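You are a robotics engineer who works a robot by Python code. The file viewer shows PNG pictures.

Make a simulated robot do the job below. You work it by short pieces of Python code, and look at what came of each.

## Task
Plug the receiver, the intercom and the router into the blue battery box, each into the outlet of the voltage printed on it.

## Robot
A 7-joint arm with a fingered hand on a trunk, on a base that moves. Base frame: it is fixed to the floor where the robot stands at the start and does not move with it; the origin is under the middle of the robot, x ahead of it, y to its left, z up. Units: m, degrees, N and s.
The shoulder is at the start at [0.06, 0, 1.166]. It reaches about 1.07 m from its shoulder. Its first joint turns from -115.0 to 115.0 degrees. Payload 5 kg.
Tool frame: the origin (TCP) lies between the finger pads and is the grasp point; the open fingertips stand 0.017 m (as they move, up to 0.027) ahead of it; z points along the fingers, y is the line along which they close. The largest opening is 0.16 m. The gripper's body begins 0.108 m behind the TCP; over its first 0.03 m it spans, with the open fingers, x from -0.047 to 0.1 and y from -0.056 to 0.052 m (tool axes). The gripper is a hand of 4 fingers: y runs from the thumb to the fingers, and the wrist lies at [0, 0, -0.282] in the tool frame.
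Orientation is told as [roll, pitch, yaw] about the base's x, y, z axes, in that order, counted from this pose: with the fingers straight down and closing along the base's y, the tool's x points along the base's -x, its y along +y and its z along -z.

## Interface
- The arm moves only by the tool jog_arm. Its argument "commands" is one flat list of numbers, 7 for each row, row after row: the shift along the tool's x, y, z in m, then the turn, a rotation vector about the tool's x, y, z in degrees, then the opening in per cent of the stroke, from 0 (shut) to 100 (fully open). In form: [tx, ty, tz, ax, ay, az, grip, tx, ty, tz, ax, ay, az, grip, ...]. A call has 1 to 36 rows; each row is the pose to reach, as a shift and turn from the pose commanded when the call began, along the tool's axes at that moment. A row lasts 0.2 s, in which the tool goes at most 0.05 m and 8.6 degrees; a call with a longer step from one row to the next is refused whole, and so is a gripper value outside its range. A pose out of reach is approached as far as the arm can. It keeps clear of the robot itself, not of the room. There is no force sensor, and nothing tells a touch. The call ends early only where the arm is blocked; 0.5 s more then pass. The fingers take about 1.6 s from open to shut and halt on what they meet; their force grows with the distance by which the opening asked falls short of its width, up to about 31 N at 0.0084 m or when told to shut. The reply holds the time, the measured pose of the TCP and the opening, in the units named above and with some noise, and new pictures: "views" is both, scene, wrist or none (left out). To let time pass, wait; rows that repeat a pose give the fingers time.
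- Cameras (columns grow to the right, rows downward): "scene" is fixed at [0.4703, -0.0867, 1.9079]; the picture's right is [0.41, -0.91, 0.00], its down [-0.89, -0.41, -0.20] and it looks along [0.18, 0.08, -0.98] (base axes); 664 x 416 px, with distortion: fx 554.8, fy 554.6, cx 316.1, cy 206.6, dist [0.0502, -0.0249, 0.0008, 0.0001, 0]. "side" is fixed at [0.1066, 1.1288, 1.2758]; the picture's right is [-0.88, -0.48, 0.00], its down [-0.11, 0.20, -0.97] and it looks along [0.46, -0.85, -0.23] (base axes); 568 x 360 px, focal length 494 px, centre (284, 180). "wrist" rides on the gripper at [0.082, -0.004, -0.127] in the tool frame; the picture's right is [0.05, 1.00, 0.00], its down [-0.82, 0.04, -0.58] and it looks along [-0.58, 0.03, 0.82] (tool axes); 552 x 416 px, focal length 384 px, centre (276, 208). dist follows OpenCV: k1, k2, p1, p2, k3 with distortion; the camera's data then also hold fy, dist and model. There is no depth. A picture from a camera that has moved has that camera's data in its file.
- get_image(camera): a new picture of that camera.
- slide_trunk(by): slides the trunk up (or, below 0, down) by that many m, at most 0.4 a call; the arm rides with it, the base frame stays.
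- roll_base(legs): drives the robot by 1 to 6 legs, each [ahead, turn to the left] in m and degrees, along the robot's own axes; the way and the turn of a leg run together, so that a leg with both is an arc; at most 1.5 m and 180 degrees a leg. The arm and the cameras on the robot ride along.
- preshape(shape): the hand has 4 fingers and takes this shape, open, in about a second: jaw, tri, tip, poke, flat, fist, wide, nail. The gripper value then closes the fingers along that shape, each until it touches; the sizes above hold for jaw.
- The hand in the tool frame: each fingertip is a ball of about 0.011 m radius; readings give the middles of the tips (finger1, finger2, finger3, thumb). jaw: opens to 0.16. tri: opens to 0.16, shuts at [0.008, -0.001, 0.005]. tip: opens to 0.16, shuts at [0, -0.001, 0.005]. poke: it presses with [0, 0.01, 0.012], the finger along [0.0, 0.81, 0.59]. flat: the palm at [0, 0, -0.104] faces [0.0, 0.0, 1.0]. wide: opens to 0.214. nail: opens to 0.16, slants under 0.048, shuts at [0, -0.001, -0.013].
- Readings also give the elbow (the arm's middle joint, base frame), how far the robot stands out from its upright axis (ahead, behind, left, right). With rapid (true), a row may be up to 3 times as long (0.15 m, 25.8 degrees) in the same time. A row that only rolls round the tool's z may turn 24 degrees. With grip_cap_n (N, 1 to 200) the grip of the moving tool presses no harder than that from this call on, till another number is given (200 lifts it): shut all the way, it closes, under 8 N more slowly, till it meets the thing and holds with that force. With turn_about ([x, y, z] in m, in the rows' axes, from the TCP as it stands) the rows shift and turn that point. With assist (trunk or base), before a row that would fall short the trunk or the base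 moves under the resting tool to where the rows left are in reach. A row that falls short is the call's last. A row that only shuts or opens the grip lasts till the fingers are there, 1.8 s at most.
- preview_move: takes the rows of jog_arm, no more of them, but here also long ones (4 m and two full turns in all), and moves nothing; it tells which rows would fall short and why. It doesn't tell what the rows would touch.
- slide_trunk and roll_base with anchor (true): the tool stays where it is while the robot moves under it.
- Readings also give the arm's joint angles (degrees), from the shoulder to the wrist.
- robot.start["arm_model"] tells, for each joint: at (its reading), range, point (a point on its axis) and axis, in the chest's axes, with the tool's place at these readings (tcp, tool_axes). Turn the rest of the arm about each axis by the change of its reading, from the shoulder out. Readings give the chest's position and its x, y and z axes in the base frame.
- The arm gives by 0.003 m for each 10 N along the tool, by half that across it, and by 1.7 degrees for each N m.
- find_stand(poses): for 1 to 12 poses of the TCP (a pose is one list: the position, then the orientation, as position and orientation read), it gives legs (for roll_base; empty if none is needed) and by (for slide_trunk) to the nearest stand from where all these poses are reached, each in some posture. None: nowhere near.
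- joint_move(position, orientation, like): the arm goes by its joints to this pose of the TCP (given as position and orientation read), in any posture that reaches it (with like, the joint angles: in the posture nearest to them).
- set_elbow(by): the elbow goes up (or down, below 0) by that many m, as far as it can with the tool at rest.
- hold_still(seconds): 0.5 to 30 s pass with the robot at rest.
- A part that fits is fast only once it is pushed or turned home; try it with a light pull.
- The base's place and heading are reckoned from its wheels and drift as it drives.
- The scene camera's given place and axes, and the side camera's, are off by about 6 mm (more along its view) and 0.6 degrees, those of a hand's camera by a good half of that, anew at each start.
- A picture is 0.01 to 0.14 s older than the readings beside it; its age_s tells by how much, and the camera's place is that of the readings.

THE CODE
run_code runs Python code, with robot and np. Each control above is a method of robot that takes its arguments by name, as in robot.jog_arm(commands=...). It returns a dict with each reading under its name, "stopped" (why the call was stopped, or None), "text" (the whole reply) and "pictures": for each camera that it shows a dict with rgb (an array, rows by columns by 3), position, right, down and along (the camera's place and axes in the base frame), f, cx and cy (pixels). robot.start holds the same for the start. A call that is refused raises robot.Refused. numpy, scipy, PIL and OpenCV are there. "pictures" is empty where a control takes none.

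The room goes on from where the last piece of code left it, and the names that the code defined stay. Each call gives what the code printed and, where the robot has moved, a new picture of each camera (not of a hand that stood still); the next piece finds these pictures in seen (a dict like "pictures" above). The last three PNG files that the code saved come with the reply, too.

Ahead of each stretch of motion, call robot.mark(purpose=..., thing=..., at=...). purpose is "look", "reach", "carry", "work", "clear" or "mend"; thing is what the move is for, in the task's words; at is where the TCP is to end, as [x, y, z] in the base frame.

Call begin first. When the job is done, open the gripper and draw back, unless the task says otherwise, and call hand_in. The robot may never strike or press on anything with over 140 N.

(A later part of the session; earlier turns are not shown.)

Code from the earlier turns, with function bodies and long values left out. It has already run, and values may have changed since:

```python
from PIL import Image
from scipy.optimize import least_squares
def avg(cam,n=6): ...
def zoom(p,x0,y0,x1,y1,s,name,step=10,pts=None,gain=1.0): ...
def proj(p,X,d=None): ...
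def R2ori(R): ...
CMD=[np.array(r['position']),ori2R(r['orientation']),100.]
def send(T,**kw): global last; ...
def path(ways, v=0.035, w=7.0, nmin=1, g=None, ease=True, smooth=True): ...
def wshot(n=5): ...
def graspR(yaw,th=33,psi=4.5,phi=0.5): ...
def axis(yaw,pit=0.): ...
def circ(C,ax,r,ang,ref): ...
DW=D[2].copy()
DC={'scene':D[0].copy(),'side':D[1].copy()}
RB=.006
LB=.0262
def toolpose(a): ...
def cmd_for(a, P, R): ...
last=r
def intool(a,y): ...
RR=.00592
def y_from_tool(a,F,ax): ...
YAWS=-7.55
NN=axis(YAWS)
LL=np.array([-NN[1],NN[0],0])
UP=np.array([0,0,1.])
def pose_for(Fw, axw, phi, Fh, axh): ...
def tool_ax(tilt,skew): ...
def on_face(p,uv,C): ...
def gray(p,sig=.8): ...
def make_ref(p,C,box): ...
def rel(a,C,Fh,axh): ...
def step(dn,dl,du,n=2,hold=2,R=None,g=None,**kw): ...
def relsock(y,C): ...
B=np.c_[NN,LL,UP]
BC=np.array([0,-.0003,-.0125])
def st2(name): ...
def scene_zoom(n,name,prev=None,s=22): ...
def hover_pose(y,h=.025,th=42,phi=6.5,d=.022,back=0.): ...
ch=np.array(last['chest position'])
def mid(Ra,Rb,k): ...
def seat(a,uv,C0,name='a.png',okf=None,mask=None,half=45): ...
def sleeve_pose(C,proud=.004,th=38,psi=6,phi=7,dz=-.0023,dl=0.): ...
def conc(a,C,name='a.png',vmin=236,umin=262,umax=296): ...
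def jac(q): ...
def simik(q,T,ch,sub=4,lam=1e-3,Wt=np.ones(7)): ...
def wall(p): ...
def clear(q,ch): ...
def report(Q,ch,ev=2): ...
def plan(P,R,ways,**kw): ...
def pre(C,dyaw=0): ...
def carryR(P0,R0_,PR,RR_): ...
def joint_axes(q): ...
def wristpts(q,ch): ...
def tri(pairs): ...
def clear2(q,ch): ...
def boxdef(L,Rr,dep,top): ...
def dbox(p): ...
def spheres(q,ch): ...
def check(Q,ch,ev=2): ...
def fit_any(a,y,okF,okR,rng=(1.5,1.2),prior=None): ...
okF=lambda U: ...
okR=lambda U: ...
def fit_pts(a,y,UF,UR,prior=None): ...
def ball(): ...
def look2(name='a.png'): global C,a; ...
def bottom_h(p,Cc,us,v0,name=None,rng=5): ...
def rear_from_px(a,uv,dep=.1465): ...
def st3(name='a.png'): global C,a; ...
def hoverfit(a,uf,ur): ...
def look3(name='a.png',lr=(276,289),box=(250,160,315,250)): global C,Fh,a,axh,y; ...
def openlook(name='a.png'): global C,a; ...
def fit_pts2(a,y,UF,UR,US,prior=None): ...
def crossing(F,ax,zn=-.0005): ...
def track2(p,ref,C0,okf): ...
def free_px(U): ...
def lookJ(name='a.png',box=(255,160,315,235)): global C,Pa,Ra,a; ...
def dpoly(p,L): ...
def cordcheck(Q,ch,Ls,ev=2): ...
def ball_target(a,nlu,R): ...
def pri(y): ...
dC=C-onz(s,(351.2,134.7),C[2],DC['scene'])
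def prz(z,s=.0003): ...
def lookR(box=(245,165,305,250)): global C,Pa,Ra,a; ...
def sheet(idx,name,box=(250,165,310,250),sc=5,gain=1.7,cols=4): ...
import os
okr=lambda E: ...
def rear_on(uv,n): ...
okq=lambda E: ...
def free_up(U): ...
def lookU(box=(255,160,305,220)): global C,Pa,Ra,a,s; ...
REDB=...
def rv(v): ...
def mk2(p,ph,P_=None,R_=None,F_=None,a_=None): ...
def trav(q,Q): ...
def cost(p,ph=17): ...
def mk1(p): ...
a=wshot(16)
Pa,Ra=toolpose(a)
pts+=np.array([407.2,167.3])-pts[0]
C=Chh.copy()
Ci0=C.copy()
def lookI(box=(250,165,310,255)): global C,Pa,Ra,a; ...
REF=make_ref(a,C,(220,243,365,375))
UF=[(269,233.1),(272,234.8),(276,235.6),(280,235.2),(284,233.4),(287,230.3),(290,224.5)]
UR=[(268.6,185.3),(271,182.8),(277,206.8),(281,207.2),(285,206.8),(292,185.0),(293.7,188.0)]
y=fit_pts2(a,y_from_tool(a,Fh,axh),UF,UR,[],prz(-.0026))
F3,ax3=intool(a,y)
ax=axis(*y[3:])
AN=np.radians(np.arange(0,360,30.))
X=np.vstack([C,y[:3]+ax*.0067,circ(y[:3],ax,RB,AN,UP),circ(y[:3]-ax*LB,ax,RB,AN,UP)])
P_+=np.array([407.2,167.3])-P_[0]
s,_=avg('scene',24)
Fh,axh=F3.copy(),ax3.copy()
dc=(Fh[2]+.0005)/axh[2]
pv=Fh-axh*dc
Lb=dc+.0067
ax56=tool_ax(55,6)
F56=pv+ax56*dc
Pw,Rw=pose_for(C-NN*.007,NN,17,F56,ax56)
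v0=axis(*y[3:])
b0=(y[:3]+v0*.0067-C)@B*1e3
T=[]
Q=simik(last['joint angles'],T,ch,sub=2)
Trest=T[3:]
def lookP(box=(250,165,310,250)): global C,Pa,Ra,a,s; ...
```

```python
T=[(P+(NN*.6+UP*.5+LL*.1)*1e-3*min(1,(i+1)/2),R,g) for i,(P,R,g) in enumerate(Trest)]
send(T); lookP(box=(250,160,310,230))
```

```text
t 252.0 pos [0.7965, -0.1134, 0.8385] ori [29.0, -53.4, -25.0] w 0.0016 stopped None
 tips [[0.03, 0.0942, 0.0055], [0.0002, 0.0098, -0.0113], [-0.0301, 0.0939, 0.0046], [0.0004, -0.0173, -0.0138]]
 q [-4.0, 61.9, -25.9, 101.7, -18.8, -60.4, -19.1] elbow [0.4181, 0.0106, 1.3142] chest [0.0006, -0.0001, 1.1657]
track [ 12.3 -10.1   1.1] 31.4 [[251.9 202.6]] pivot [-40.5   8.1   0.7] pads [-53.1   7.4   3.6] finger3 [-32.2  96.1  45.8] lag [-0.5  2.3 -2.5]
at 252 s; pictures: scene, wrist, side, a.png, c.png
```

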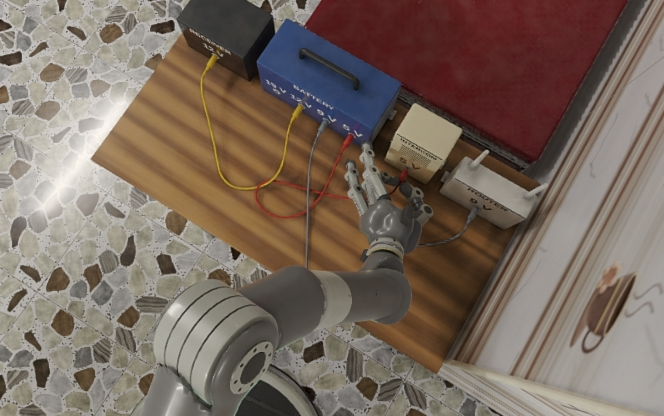

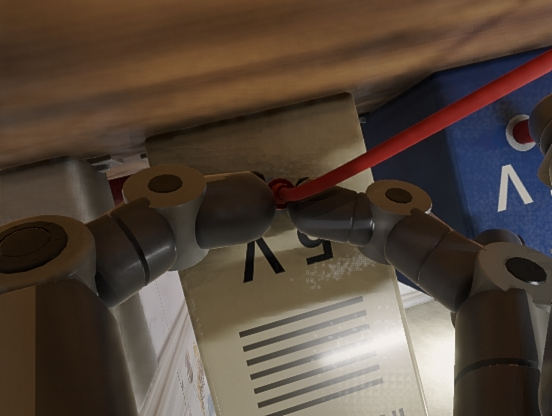

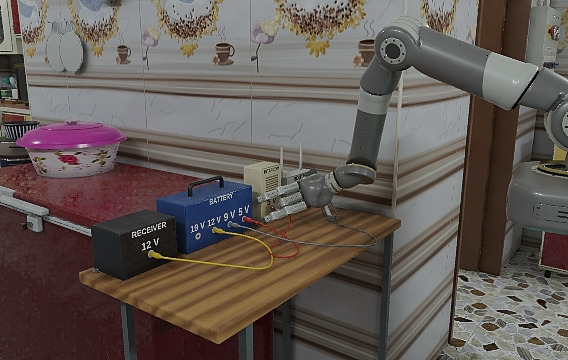

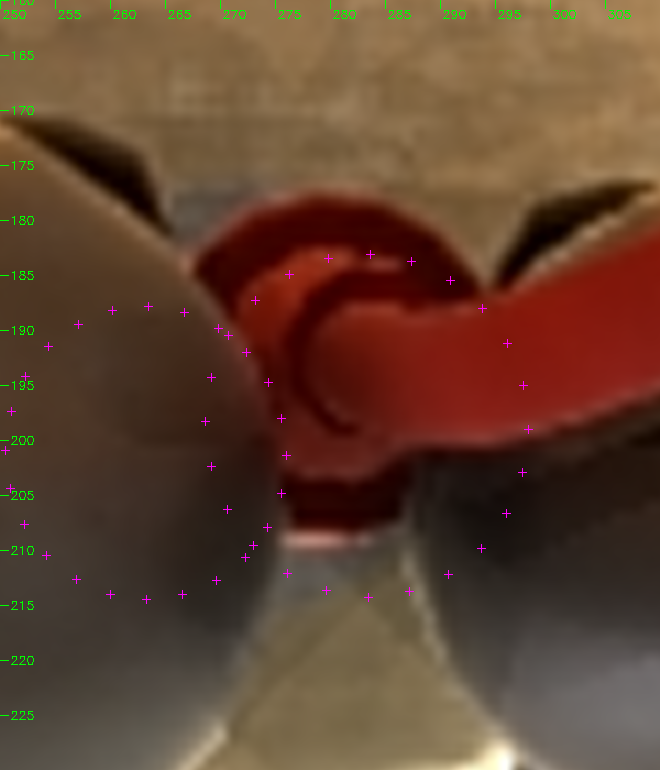

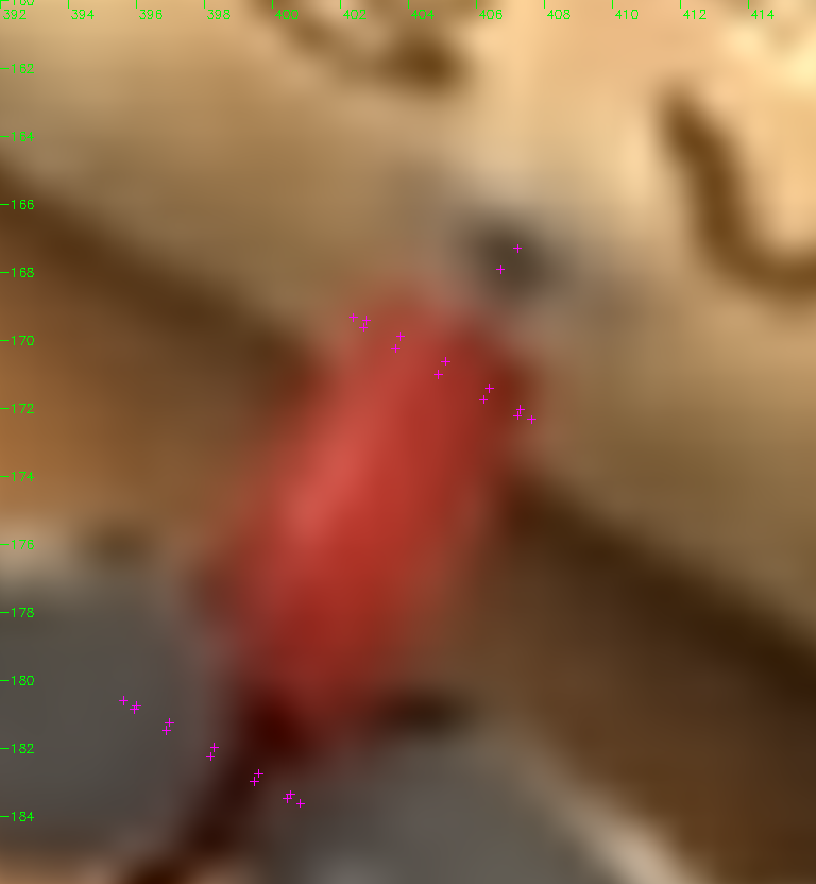

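```python
a=wshot(16); Pa,Ra=toolpose(a)
G=np.asarray(a['rgb'],float); sat=(G[...,0]-G[...,2])/G.sum(2)
im=np.clip(sat*900,0,255); zoom(dict(rgb=np.dstack([im]*3)),255,165,300,225,14,'b.png',step=5)
print(proj(a,Ci0+B@np.array([0,-.001,0]),DW))
for c0 in ((270,196.5),):
    C0=on_face(a,c0,Ci0)
    Ct,e,n=track2(a,REF,C0,lambda U:free_px(U)&(U[:,1]>240)&(U[:,0]<335)); print('track',((Ct-Ci0)@B*1e3).round(1),e,proj(a,Ct,DW))
AN=np.radians(np.arange(0,360,10.))
zoom(a,255,165,300,225,14,'a.png',gain=2.2,step=5,pts=proj(a,circ(C0,NN,.0092,AN,UP),DW));
```

```text
[[272.2775 195.44  ]]
track [60.9  8.  21.4] 31.673309279045906 [[282.5665 227.0092]]
at 252 s; pictures: b.png, a.png
```

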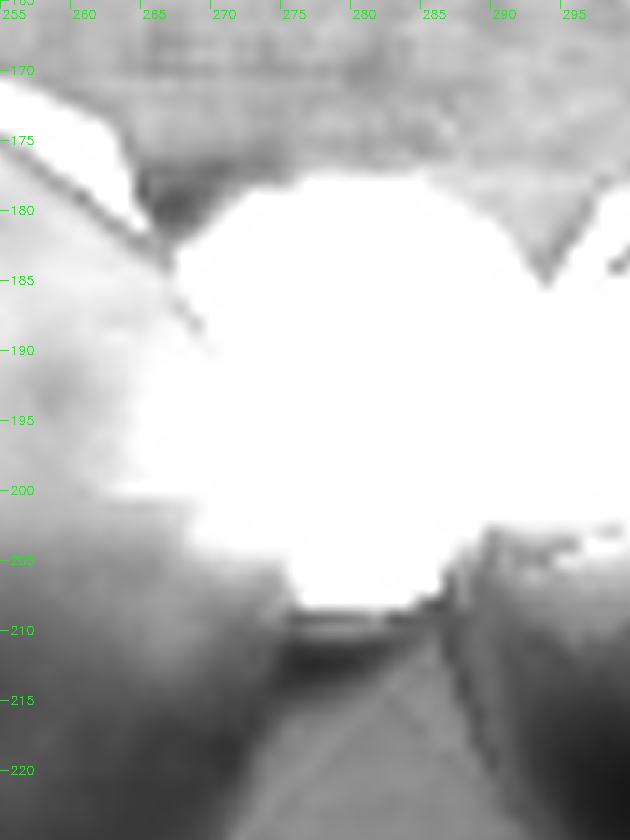

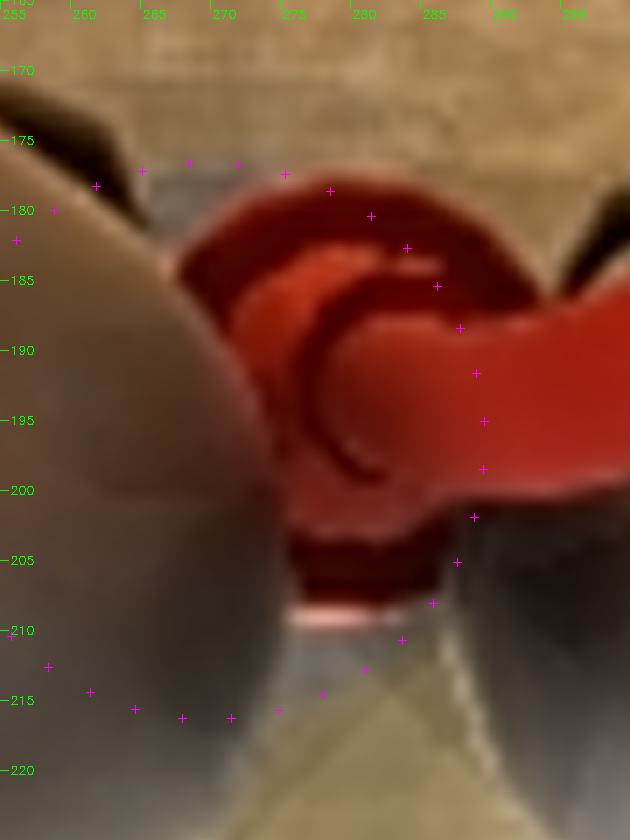

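```python
C=on_face(a,(270.3,196.3),Ci0)
Ur=np.array([(267.5,184),(271,180),(275,177.7),(280,177.2),(285,178),(290,181.3),(293.5,185.5),(277,208.6),(281,208.7),(285,207.8)])
q=least_squares(lambda z:np.linalg.norm(Ur-z[:2],axis=1)-z[2],[280,189,15.5]); print(q.x)
for n in(-.032,-.034): print('rear',((rear_on(q.x[:2],n)-C)@B*1e3).round(1))
print('pads',((Pa+Ra@BC-C)@B*1e3).round(1),'finger3',((Pa+Ra@a['tips'][2]-C)@B*1e3).round(1),'lag',((CMD[0]-Pa)@B*1e3).round(1))
def free_i(U):
    u,v=U.T; lo=(v<np.interp(u,[140,165,215,250,262,285,330],[160,158,163,166,165,165,150]))&(v>np.interp(u,[140,350],[128,86]))&(u>140)&(u<np.interp(v,[86,150],[362,335]))
    return lo|(free_px(U)&(v>246)&(u<np.interp(v,[250,415],[365,395]))&(u>np.interp(v,[270,415],[190,222])))
REFI=make_ref(a,C,(140,85,400,410)); m=free_i(proj(a,REFI['X']+C,DW)); REFI=dict(X=REFI['X'][m][::2],I={k:v[m][::2] for k,v in REFI['I'].items()}); print(len(REFI['X']))
def lookU(box=(255,165,305,225)):
    global a,C,Pa,Ra,s
    a=wshot(10); Pa,Ra=toolpose(a); C,e,n=track2(a,REFI,C,lambda U:(U[:,1]<412))
    print('track',((C-Ci0)@B*1e3).round(1),round(e,1),proj(a,C,DW).round(1),'pads',((Pa+Ra@BC-C)@B*1e3).round(1),'finger3',((Pa+Ra@a['tips'][2]-C)@B*1e3).round(1),'lag',((CMD[0]-Pa)@B*1e3).round(1))
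    AN=np.radians(np.arange(0,360,15.)); n0=(Pa+Ra@BC-C)@NN+.0073
    zoom(a,*box,14,'a.png',gain=2.2,step=5,pts=np.vstack([proj(a,circ(C,NN,.0092,AN,UP),DW),proj(a,circ(C+NN*n0,NN,RR,AN,UP),DW)]))
    s,_=avg('scene',14); zoom(s,392,160,416,186,34,'c.png',gain=1.6,step=2,pts=P_[:1])
```

```text
[279.8432 193.0066  15.7073]
rear [-32.    0.   -0.7]
rear [-34.   -0.3  -0.7]
pads [-40.8  -0.7   4.5] finger3 [-19.9  87.9  46.7] lag [-0.5  2.3 -2.5]
19489
at 252 s; pictures: none, as the robot has not moved
```

```python
P0=CMD[0].copy(); R1=CMD[1].copy()
send([(P0+B@np.array(d)*1e-3,R1,0) for d in((.6,.1,.6),(2,.2,.9),(3.6,.2,1.1),(5.2,.2,1.3),(5.8,.2,1.3),(5.8,.2,1.3),(5.8,.2,1.3))],grip_cap_n=19)
lookU()
```

```text
t 253.5 pos [0.8011, -0.1145, 0.8403] ori [28.9, -53.3, -24.9] w 0.0015 stopped None
 tips [[0.03, 0.0942, 0.0055], [0.0002, 0.0098, -0.0113], [-0.0301, 0.0939, 0.0046], [0.0002, -0.0174, -0.0142]]
 q [-4.0, 62.0, -25.9, 101.0, -19.4, -59.7, -18.8] elbow [0.4178, 0.0087, 1.3146] chest [0.0001, -0.0012, 1.1645]
track [ 0.3 -1.7  1. ] 9.2 [[269.7 194.6]] pads [-37.7  -0.3   5.4] finger3 [-16.9  88.3  47.7] lag [ 1.8  1.8 -2.9]
at 254 s; pictures: scene, wrist, side, a.png, c.png
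```

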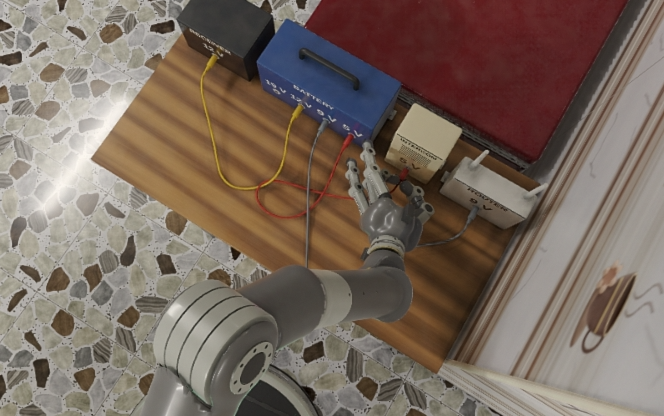

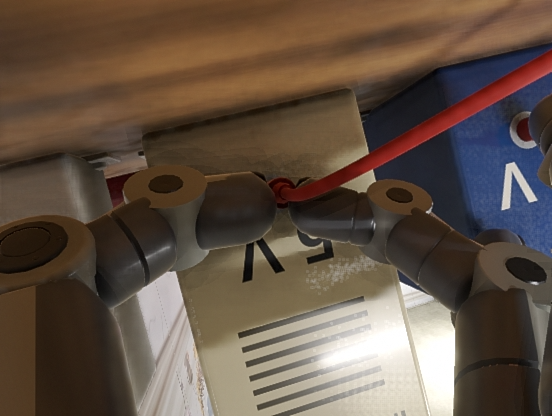

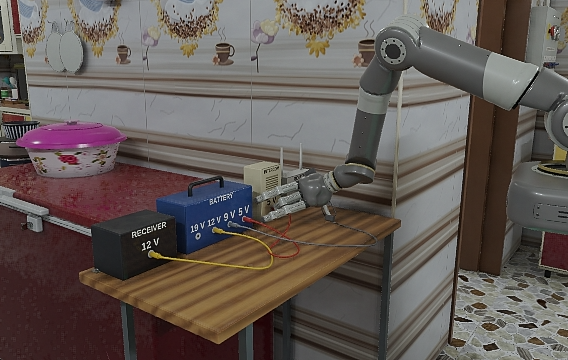

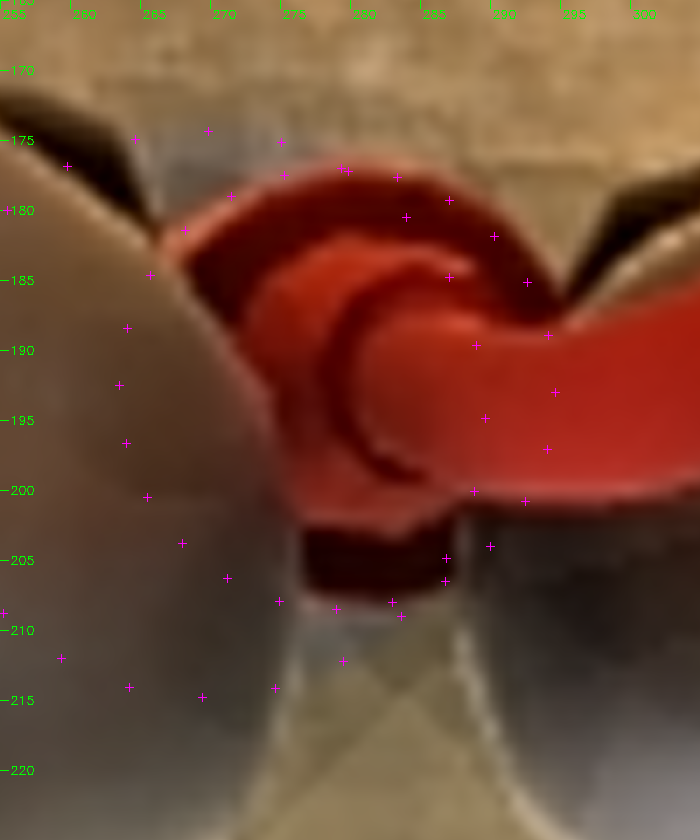

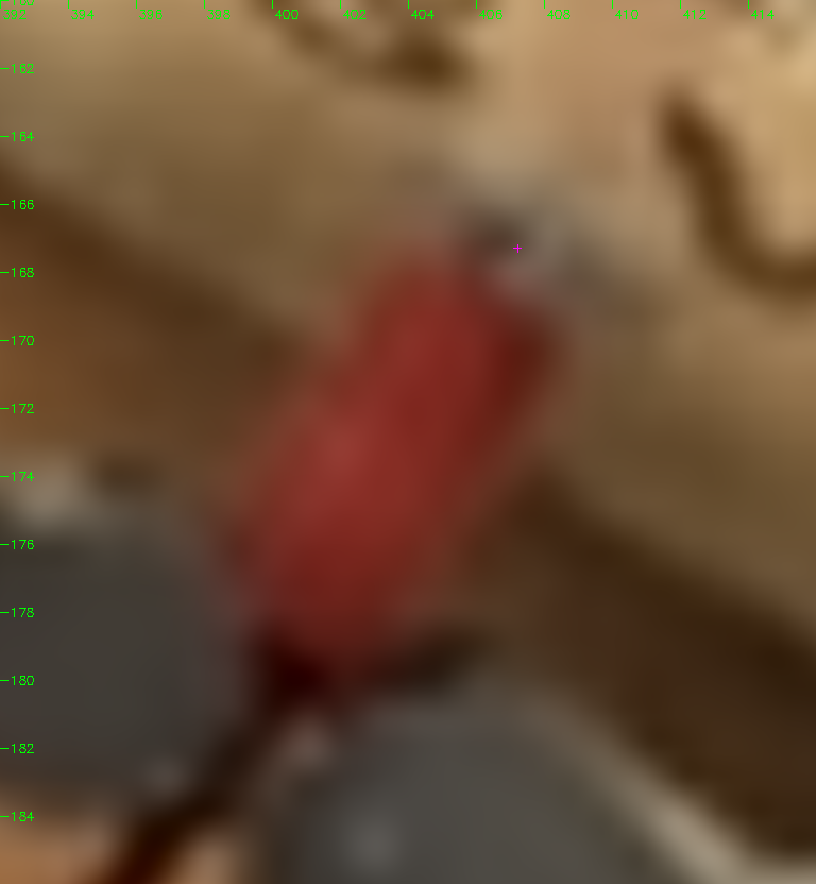

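```python
P0=CMD[0].copy(); R1=CMD[1].copy()
send([(P0+B@np.array(d)*1e-3,R1,0) for d in((.8,-.4,.1),(2.3,-.6,.2),(3.8,-.6,.1),(5,-.5,0),(5,-.5,0),(5,-.5,0))],grip_cap_n=21)
lookU(); s_home=s
```

```text
t 254.8 pos [0.8061, -0.1153, 0.8397] ori [28.8, -53.3, -24.9] w 0.0014 stopped None
 tips [[0.03, 0.0942, 0.0055], [0.0002, 0.0098, -0.0113], [-0.0301, 0.0939, 0.0046], [0.0002, -0.0174, -0.0142]]
 q [-3.9, 62.2, -25.9, 100.2, -19.8, -59.2, -18.5] elbow [0.4192, 0.0075, 1.3142] chest [0.0003, -0.0011, 1.1645]
track [-0.3 -1.2  1.3] 15.5 [[271.2 194.5]] pads [-33.8  -0.5   5.4] finger3 [-12.9  88.1  47.7] lag [ 3.5  0.9 -3.2]
at 255 s; pictures: scene, wrist, side, a.png, c.png
```

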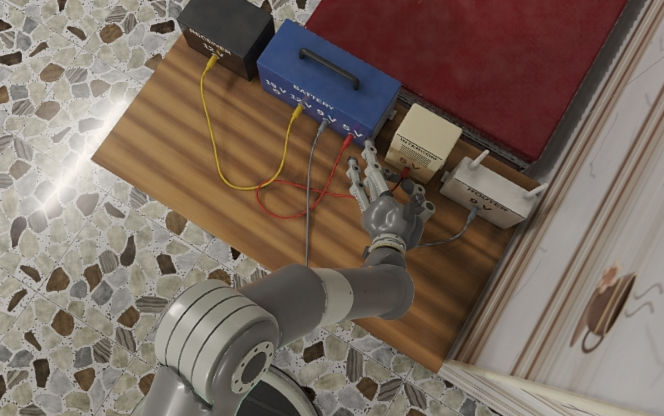

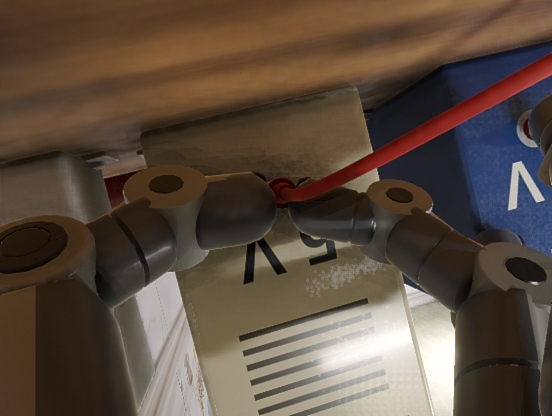

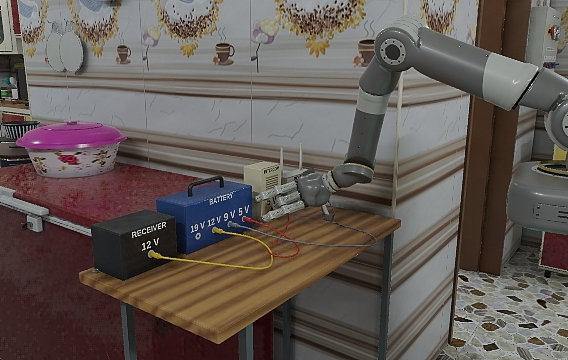

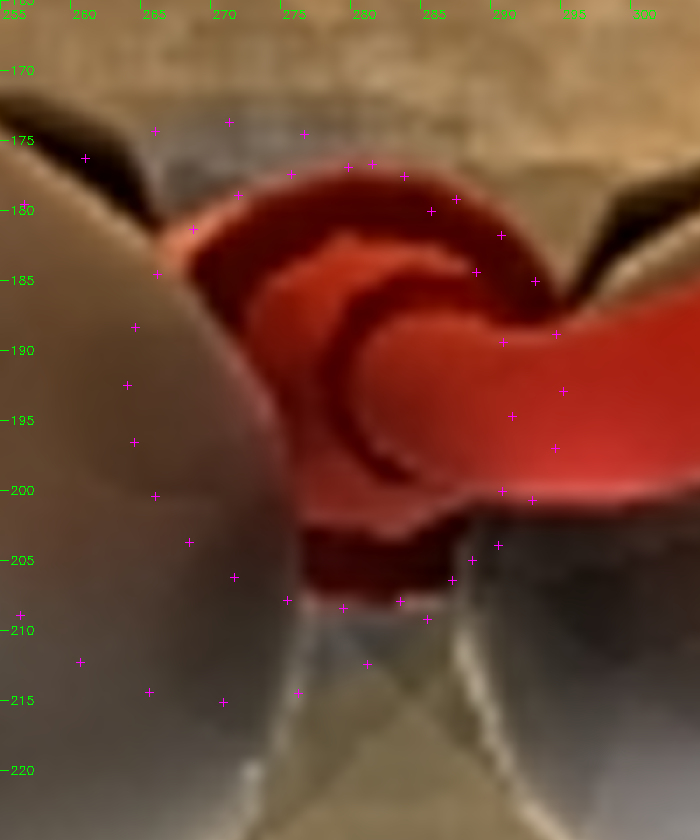

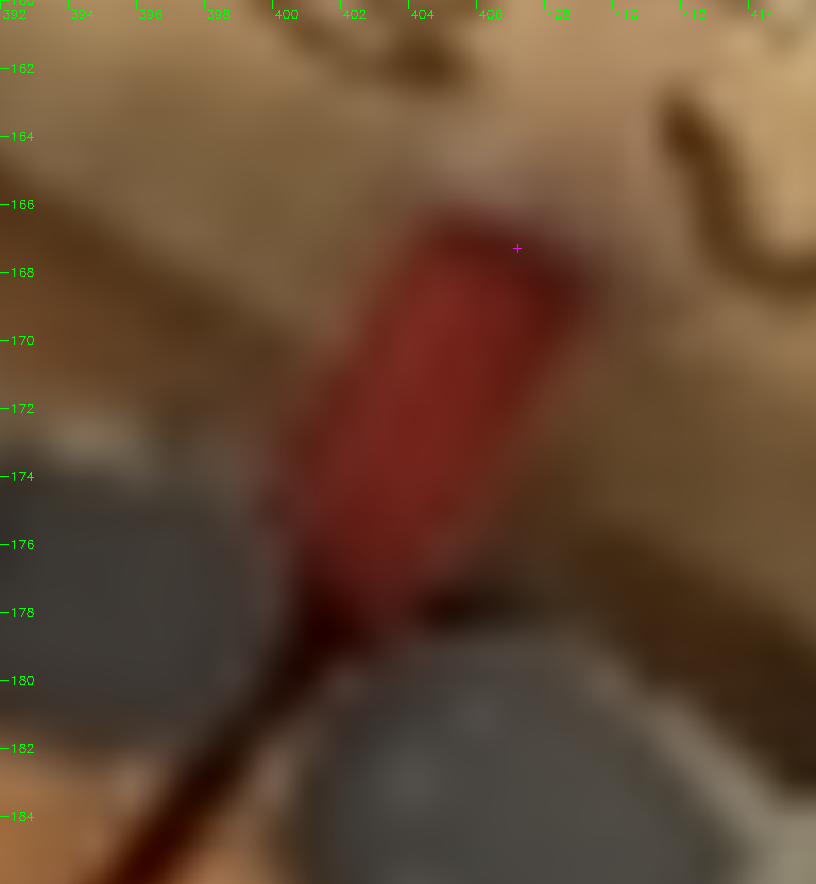

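```python
robot.mark(purpose='work',thing="red plug in the intercom: light pull check",at=[float(v) for v in CMD[0]-NN*.0065])
step(-6.5,0,0,n=2,hold=2); lookU()
```

```text
t 256.1 pos [0.804, -0.1146, 0.8395] ori [28.9, -53.4, -25.0] w 0.0 stopped None
 tips [[0.0297, 0.0939, 0.0049], [0.0002, 0.0098, -0.0113], [-0.0302, 0.0953, 0.0054], [-0.0008, -0.017, -0.0125]]
 q [-3.8, 62.1, -25.8, 100.6, -19.5, -59.6, -18.7] elbow [0.4174, 0.0022, 1.3144] chest [-0.0002, -0.0002, 1.1655]
track [-0.3 -1.5  0.1] 14.3 [[270.6 193.6]] pads [-34.2  -0.4   5.7] finger3 [-12.9  89.7  48.1] lag [-2.6  1.1 -2.4]
at 256 s; pictures: scene, wrist, side, a.png, c.png
```

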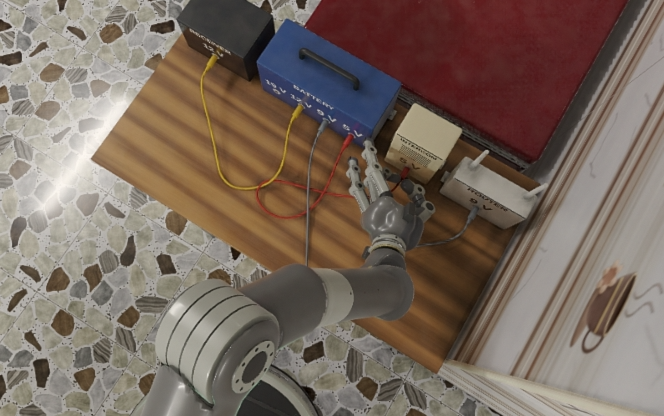

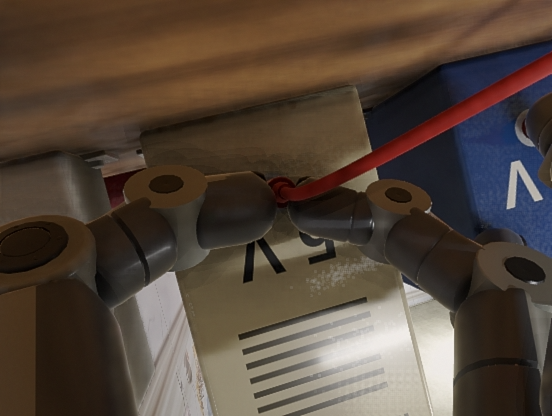

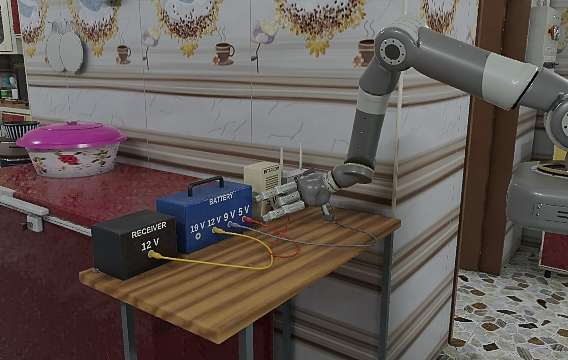

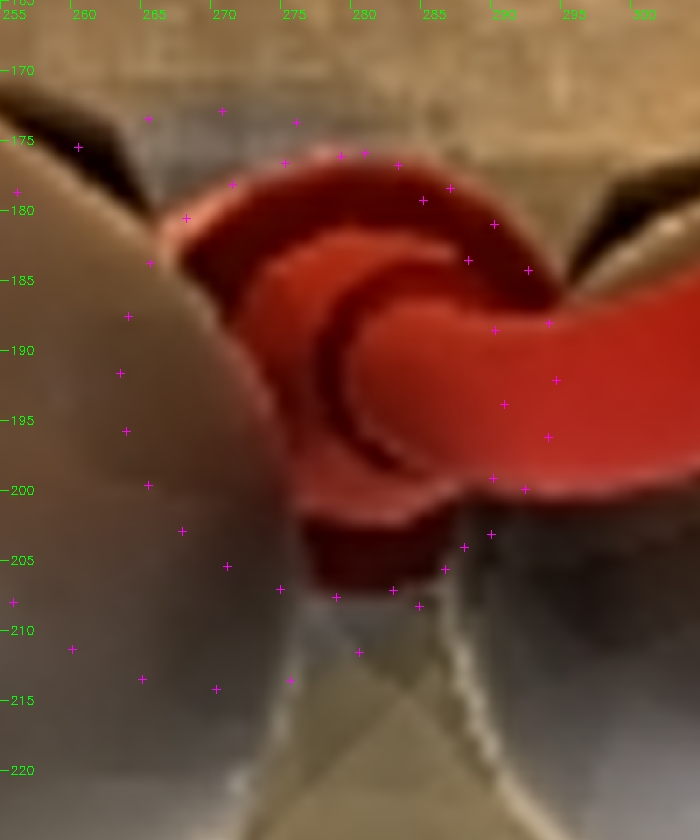

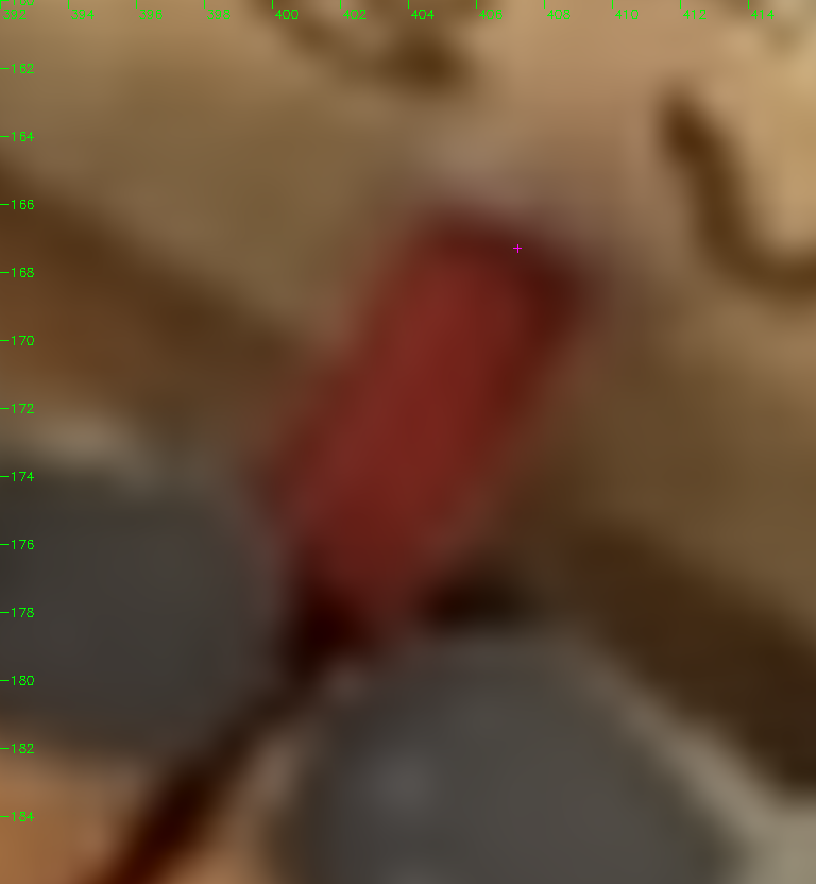

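```python
Pc,R0_=CMD[0].copy(),CMD[1].copy(); P1=Pc+NN*.0015; UH=UP*np.cos(np.radians(13))-LL*np.sin(np.radians(13))
T0=[(P1,R0_,7),(P1,R0_,13),(P1,R0_,13),(P1-NN*.003+UH*.008,R0_,13),(P1-NN*.009+UH*.022,R0_,13),(P1-NN*.014+UH*.034,R0_,13)]
Q=simik(last['joint angles'],T0,ch,sub=2); check(Q,ch,2); cordcheck(Q,ch,[REDB],2)
robot.mark(purpose='clear',thing="red plug in the intercom",at=[float(v) for v in T0[-1][0]])
send(T0)
a=wshot(12); u=proj(a,Ci0,DW)[0]; print(u); zoom(a,u[0]-45,u[1]-45,u[0]+45,u[1]+45,10,'a.png',gain=1.7);
```

```text
0 [ -4.  62. -26. 101. -19. -60. -19.] box 0.011 f3c bat wall 0.118 wr2 table 0.012 cam
2 [ -4.  62. -26. 101. -19. -60. -19.] box 0.011 f3c bat wall 0.118 wr2 table 0.012 cam
4 [ -4.  59. -27. 104. -21. -60. -18.] box 0.020 f3c bat wall 0.114 wr2 table 0.033 cam
5 [ -4.  57. -27. 105. -22. -60. -18.] box 0.025 f3c bat wall 0.111 wr2 table 0.045 cam
0 ['0.004 f1c']
2 ['0.004 f1c']
4 ['0.024 f1c']
5 ['0.036 f1c']
t 258.4 pos [0.7894, -0.1208, 0.872] ori [28.9, -53.4, -25.0] w 0.0215 stopped None
 tips [[0.0301, 0.1245, -0.0139], [-0.0002, 0.0207, -0.0126], [-0.0296, 0.125, -0.0144], [0.0002, -0.0244, -0.0136]]
 q [-3.9, 57.0, -26.9, 105.0, -22.3, -59.8, -18.0] elbow [0.4025, 0.0045, 1.3446] chest [-0.0003, -0.0001, 1.1654]
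[270.3394 120.3751]
at 258 s; pictures: scene, wrist, side, a.png
```

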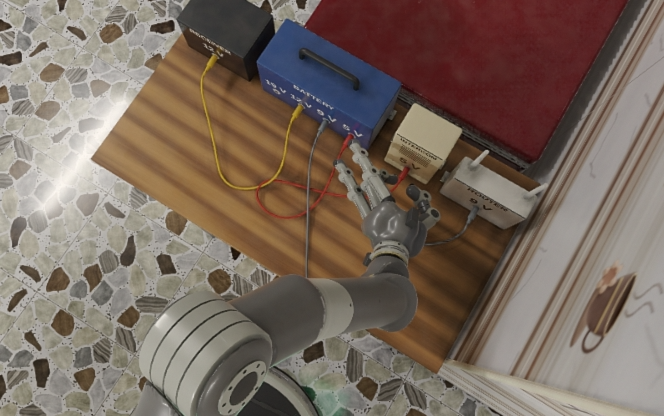

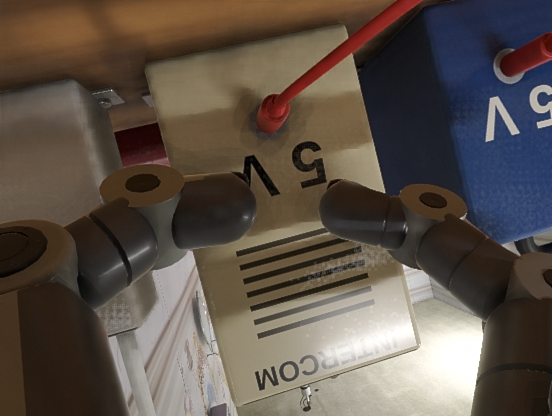

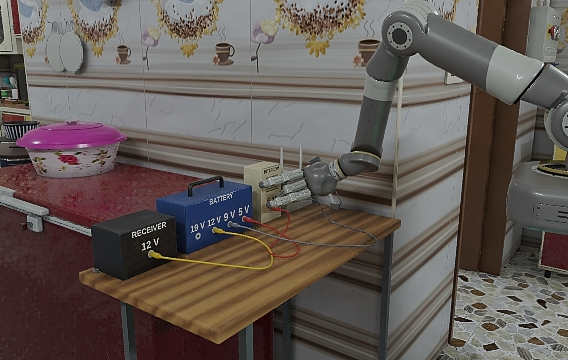

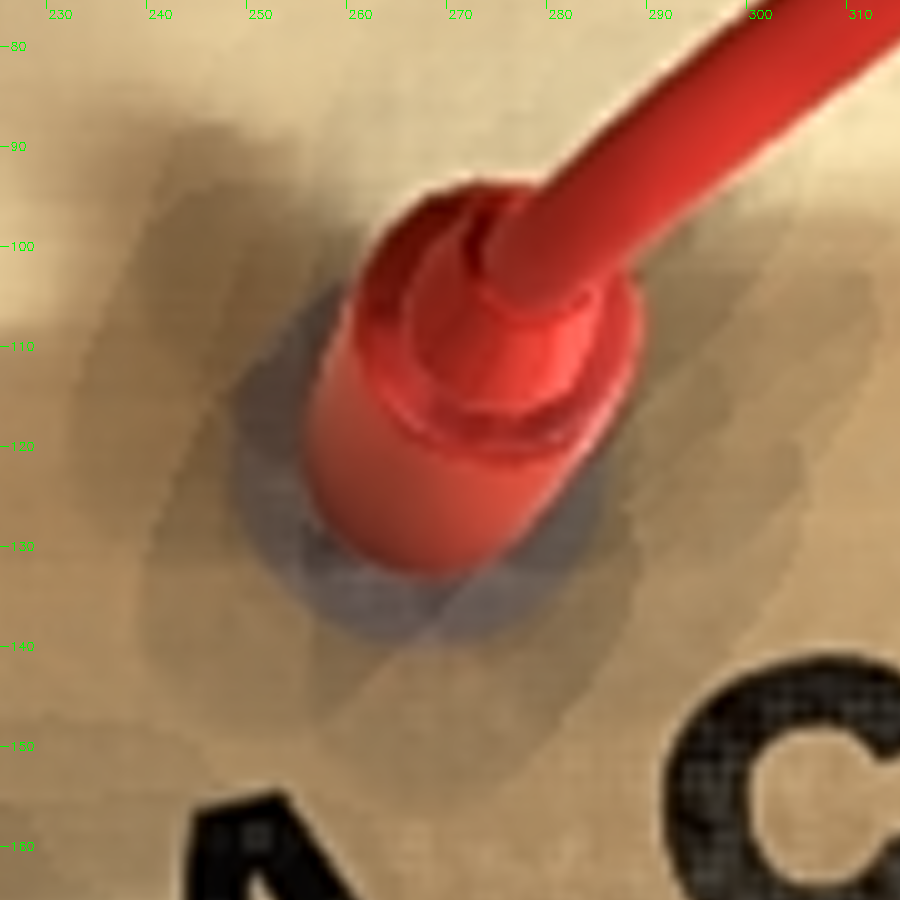

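```python
Rf=graspR(YAWS,42,3,8); Pf=np.array([.63,-.03,1.0])
T=path([(np.array([.73,-.095,.925]),mid(CMD[1],Rf,.35)),(Pf,Rf)],v=.035,w=6,g=100); T=[(P,R,min(100,13+87*max(0,(i-1))/(len(T)-2))) for i,(P,R,g) in enumerate(T)]; T+=[T[-1]]*3
Q=simik(last['joint angles'],T,ch,sub=2); check(Q,ch,2)
robot.mark(purpose='clear',thing="the plugged leads and boxes",at=[float(v) for v in Pf])
send(T)
a=wshot(12); Image.fromarray(np.clip(np.asarray(a['rgb'])*1.25,0,255).astype(np.uint8)).resize((1380,1040),Image.BICUBIC).save('a.png')
s,_=avg('scene',20); zoom(s,180,30,520,290,4,'b.png',gain=1.3,step=0)
s2,_=avg('side',20); zoom(s2,90,150,390,300,4.5,'c.png',gain=1.5,step=0);
```

```text
0 [ -5.  55. -28. 108. -23. -59. -18.] box 0.037 f3c bat wall 0.116 wr2 table 0.059 cam
2 [-11.  45. -31. 118. -29. -53. -19.] box 0.090 f3c bat wall 0.141 wr2 table 0.110 cam
4 [-18.  35. -35. 125. -36. -43. -20.] box 0.144 f3c bat wall 0.178 wr2 table 0.149 f1c
6 [-26.  23. -38. 132. -44. -30. -21.] box 0.197 f3c bat wall 0.223 wr2 table 0.179 f1c
8 [-28.  20. -38. 133. -46. -26. -22.] box 0.210 f3c bat wall 0.233 thumb table 0.185 f1c
10 [-28.  20. -38. 133. -46. -26. -22.] box 0.210 f3c bat wall 0.233 thumb table 0.185 f1c
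t 261.0 pos [0.6313, -0.0312, 1.0005] ori [10.9, -41.8, -12.1] w 0.1587 stopped None
 tips [[0.0299, 0.1253, -0.0155], [-0.0003, 0.0903, 0.0062], [-0.0296, 0.125, -0.0144], [0.0004, -0.0908, 0.005]]
 q [-28.1, 20.5, -37.9, 133.0, -46.3, -25.2, -21.2] elbow [0.2189, 0.059, 1.5188] chest [0.0002, -0.0001, 1.1662]
at 261 s; pictures: scene, wrist, side, a.png, b.png, c.png
```

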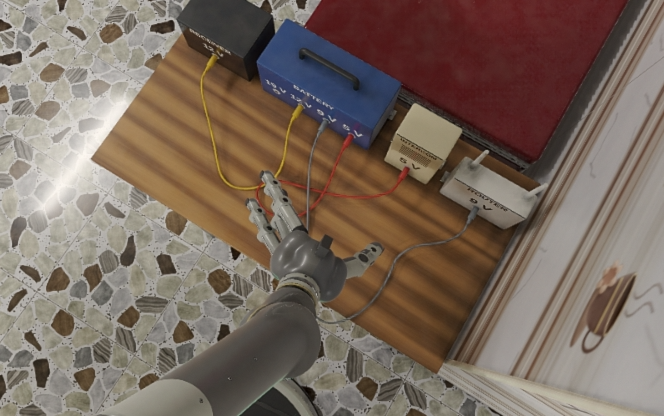

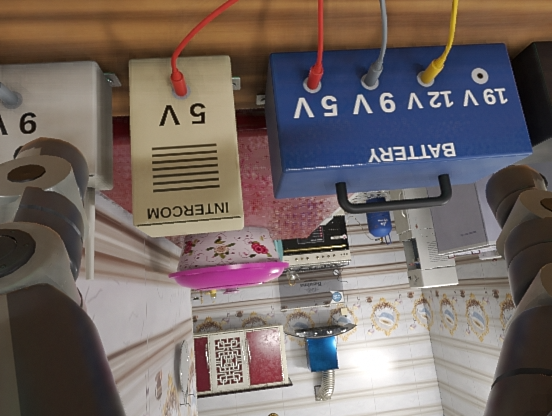

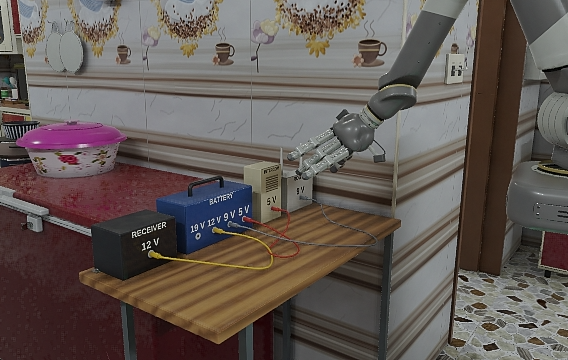

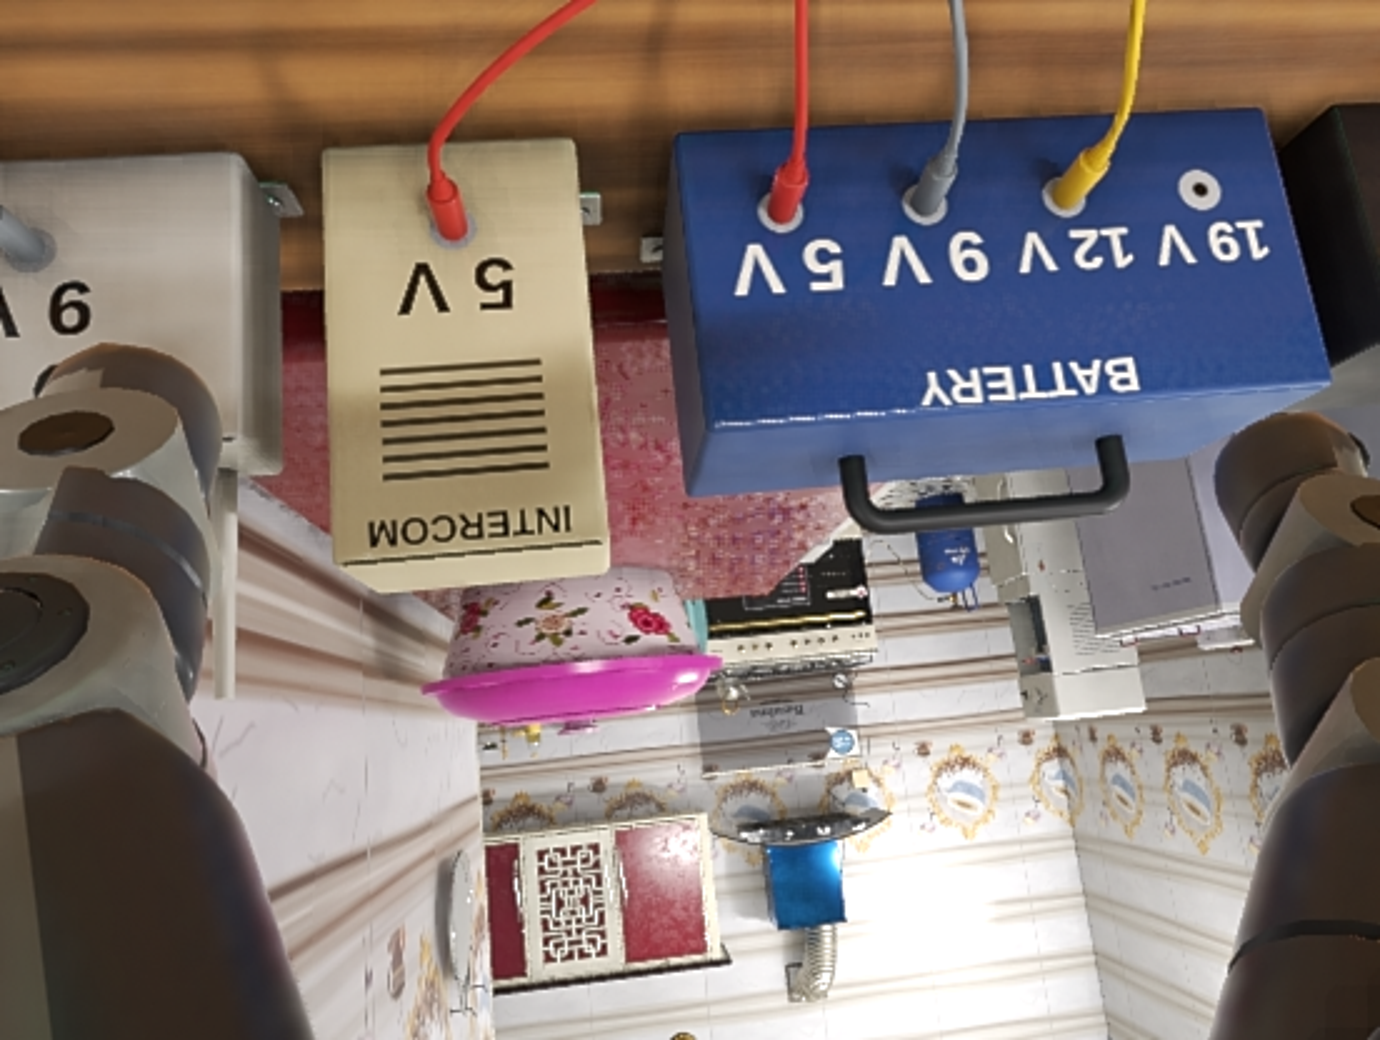

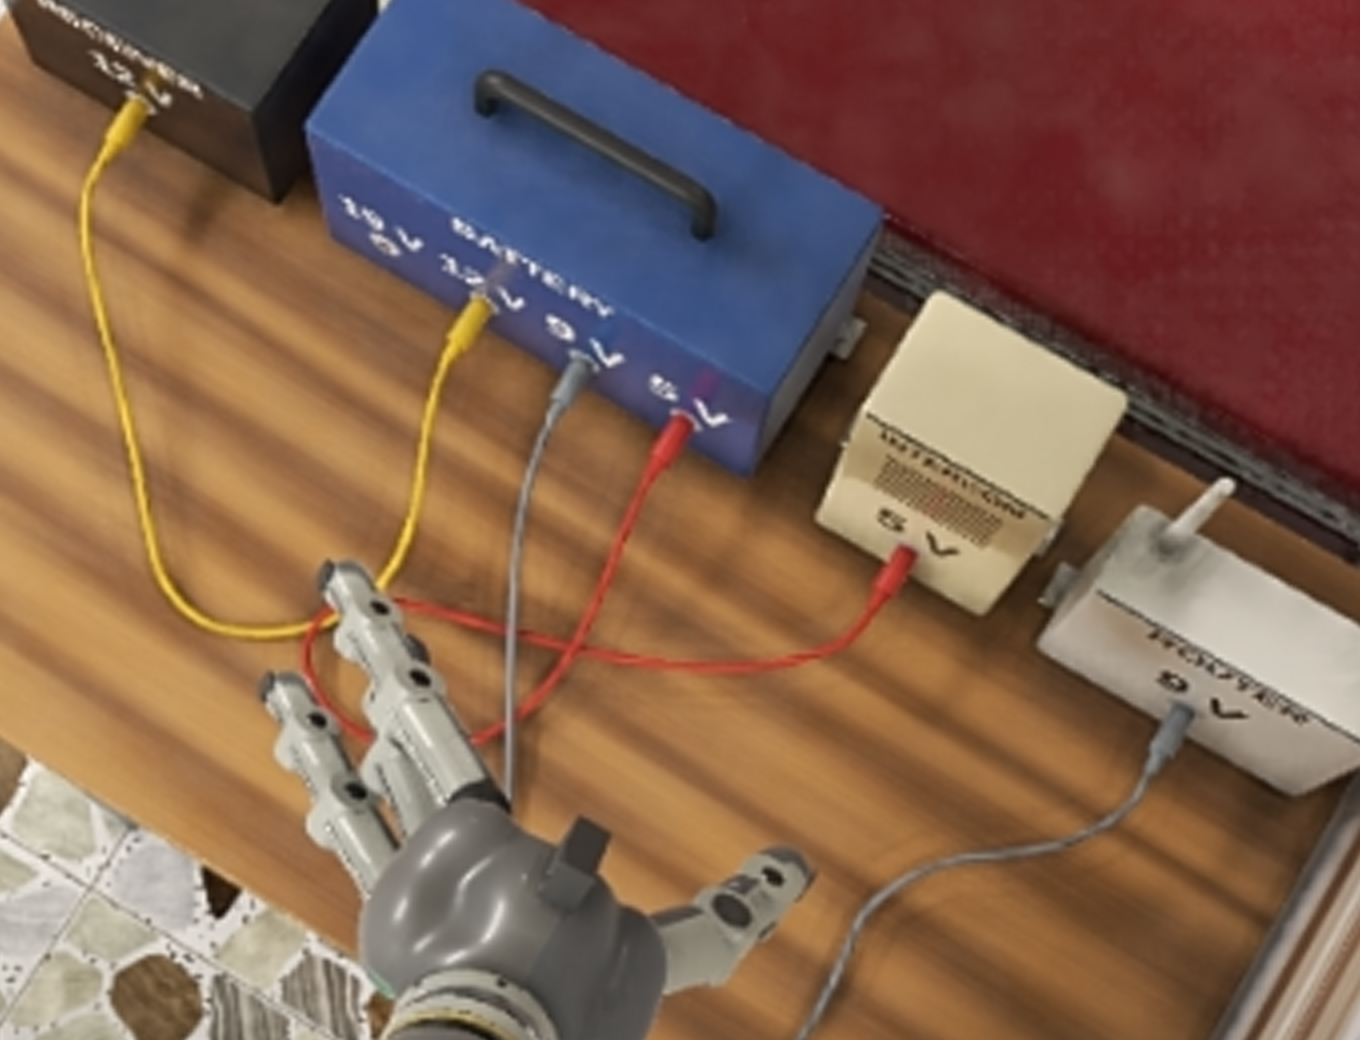

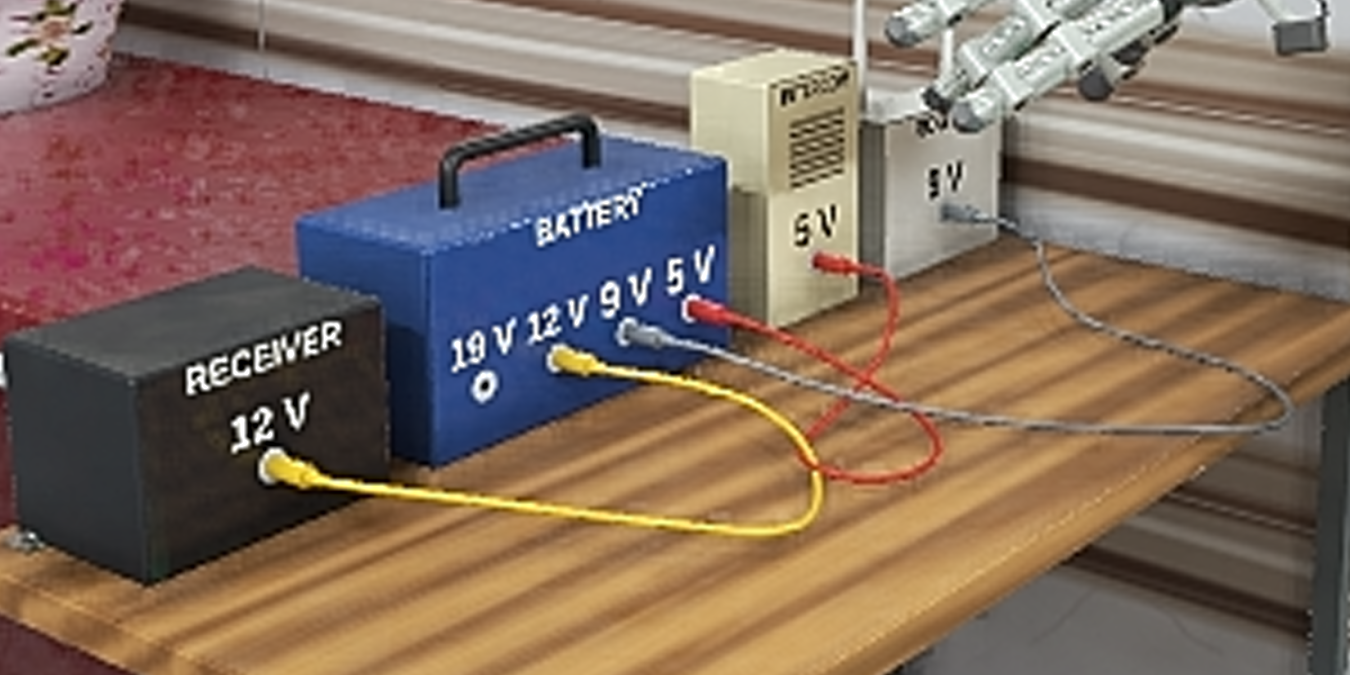

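```python
a=wshot(24); s,_=avg('scene',24); s2,_=avg('side',24)
def tile(p,cs,h,sc,gain):
    return np.hstack([zoom(p,u-h,v-h,u+h,v+h,sc,'t.png',gain=gain,step=0) for u,v in cs])
w=tile(a,[(20,96),(180,85),(314,77),(373,75),(430,73)],20,7,1.4)
Image.fromarray(w).save('a.png')
sc_=tile(s,[(212,61),(298,111),(323,126),(348,139),(404,172),(473,212)],12,10,1.4)
sd=tile(s2,[(154,254),(218,230),(233,224),(248,219),(275,208),(305,198)],12,10,1.6)
Image.fromarray(np.vstack([sc_,sd])).save('b.png'); os.remove('t.png')
```

```text
at 261 s; pictures: a.png, b.png
```

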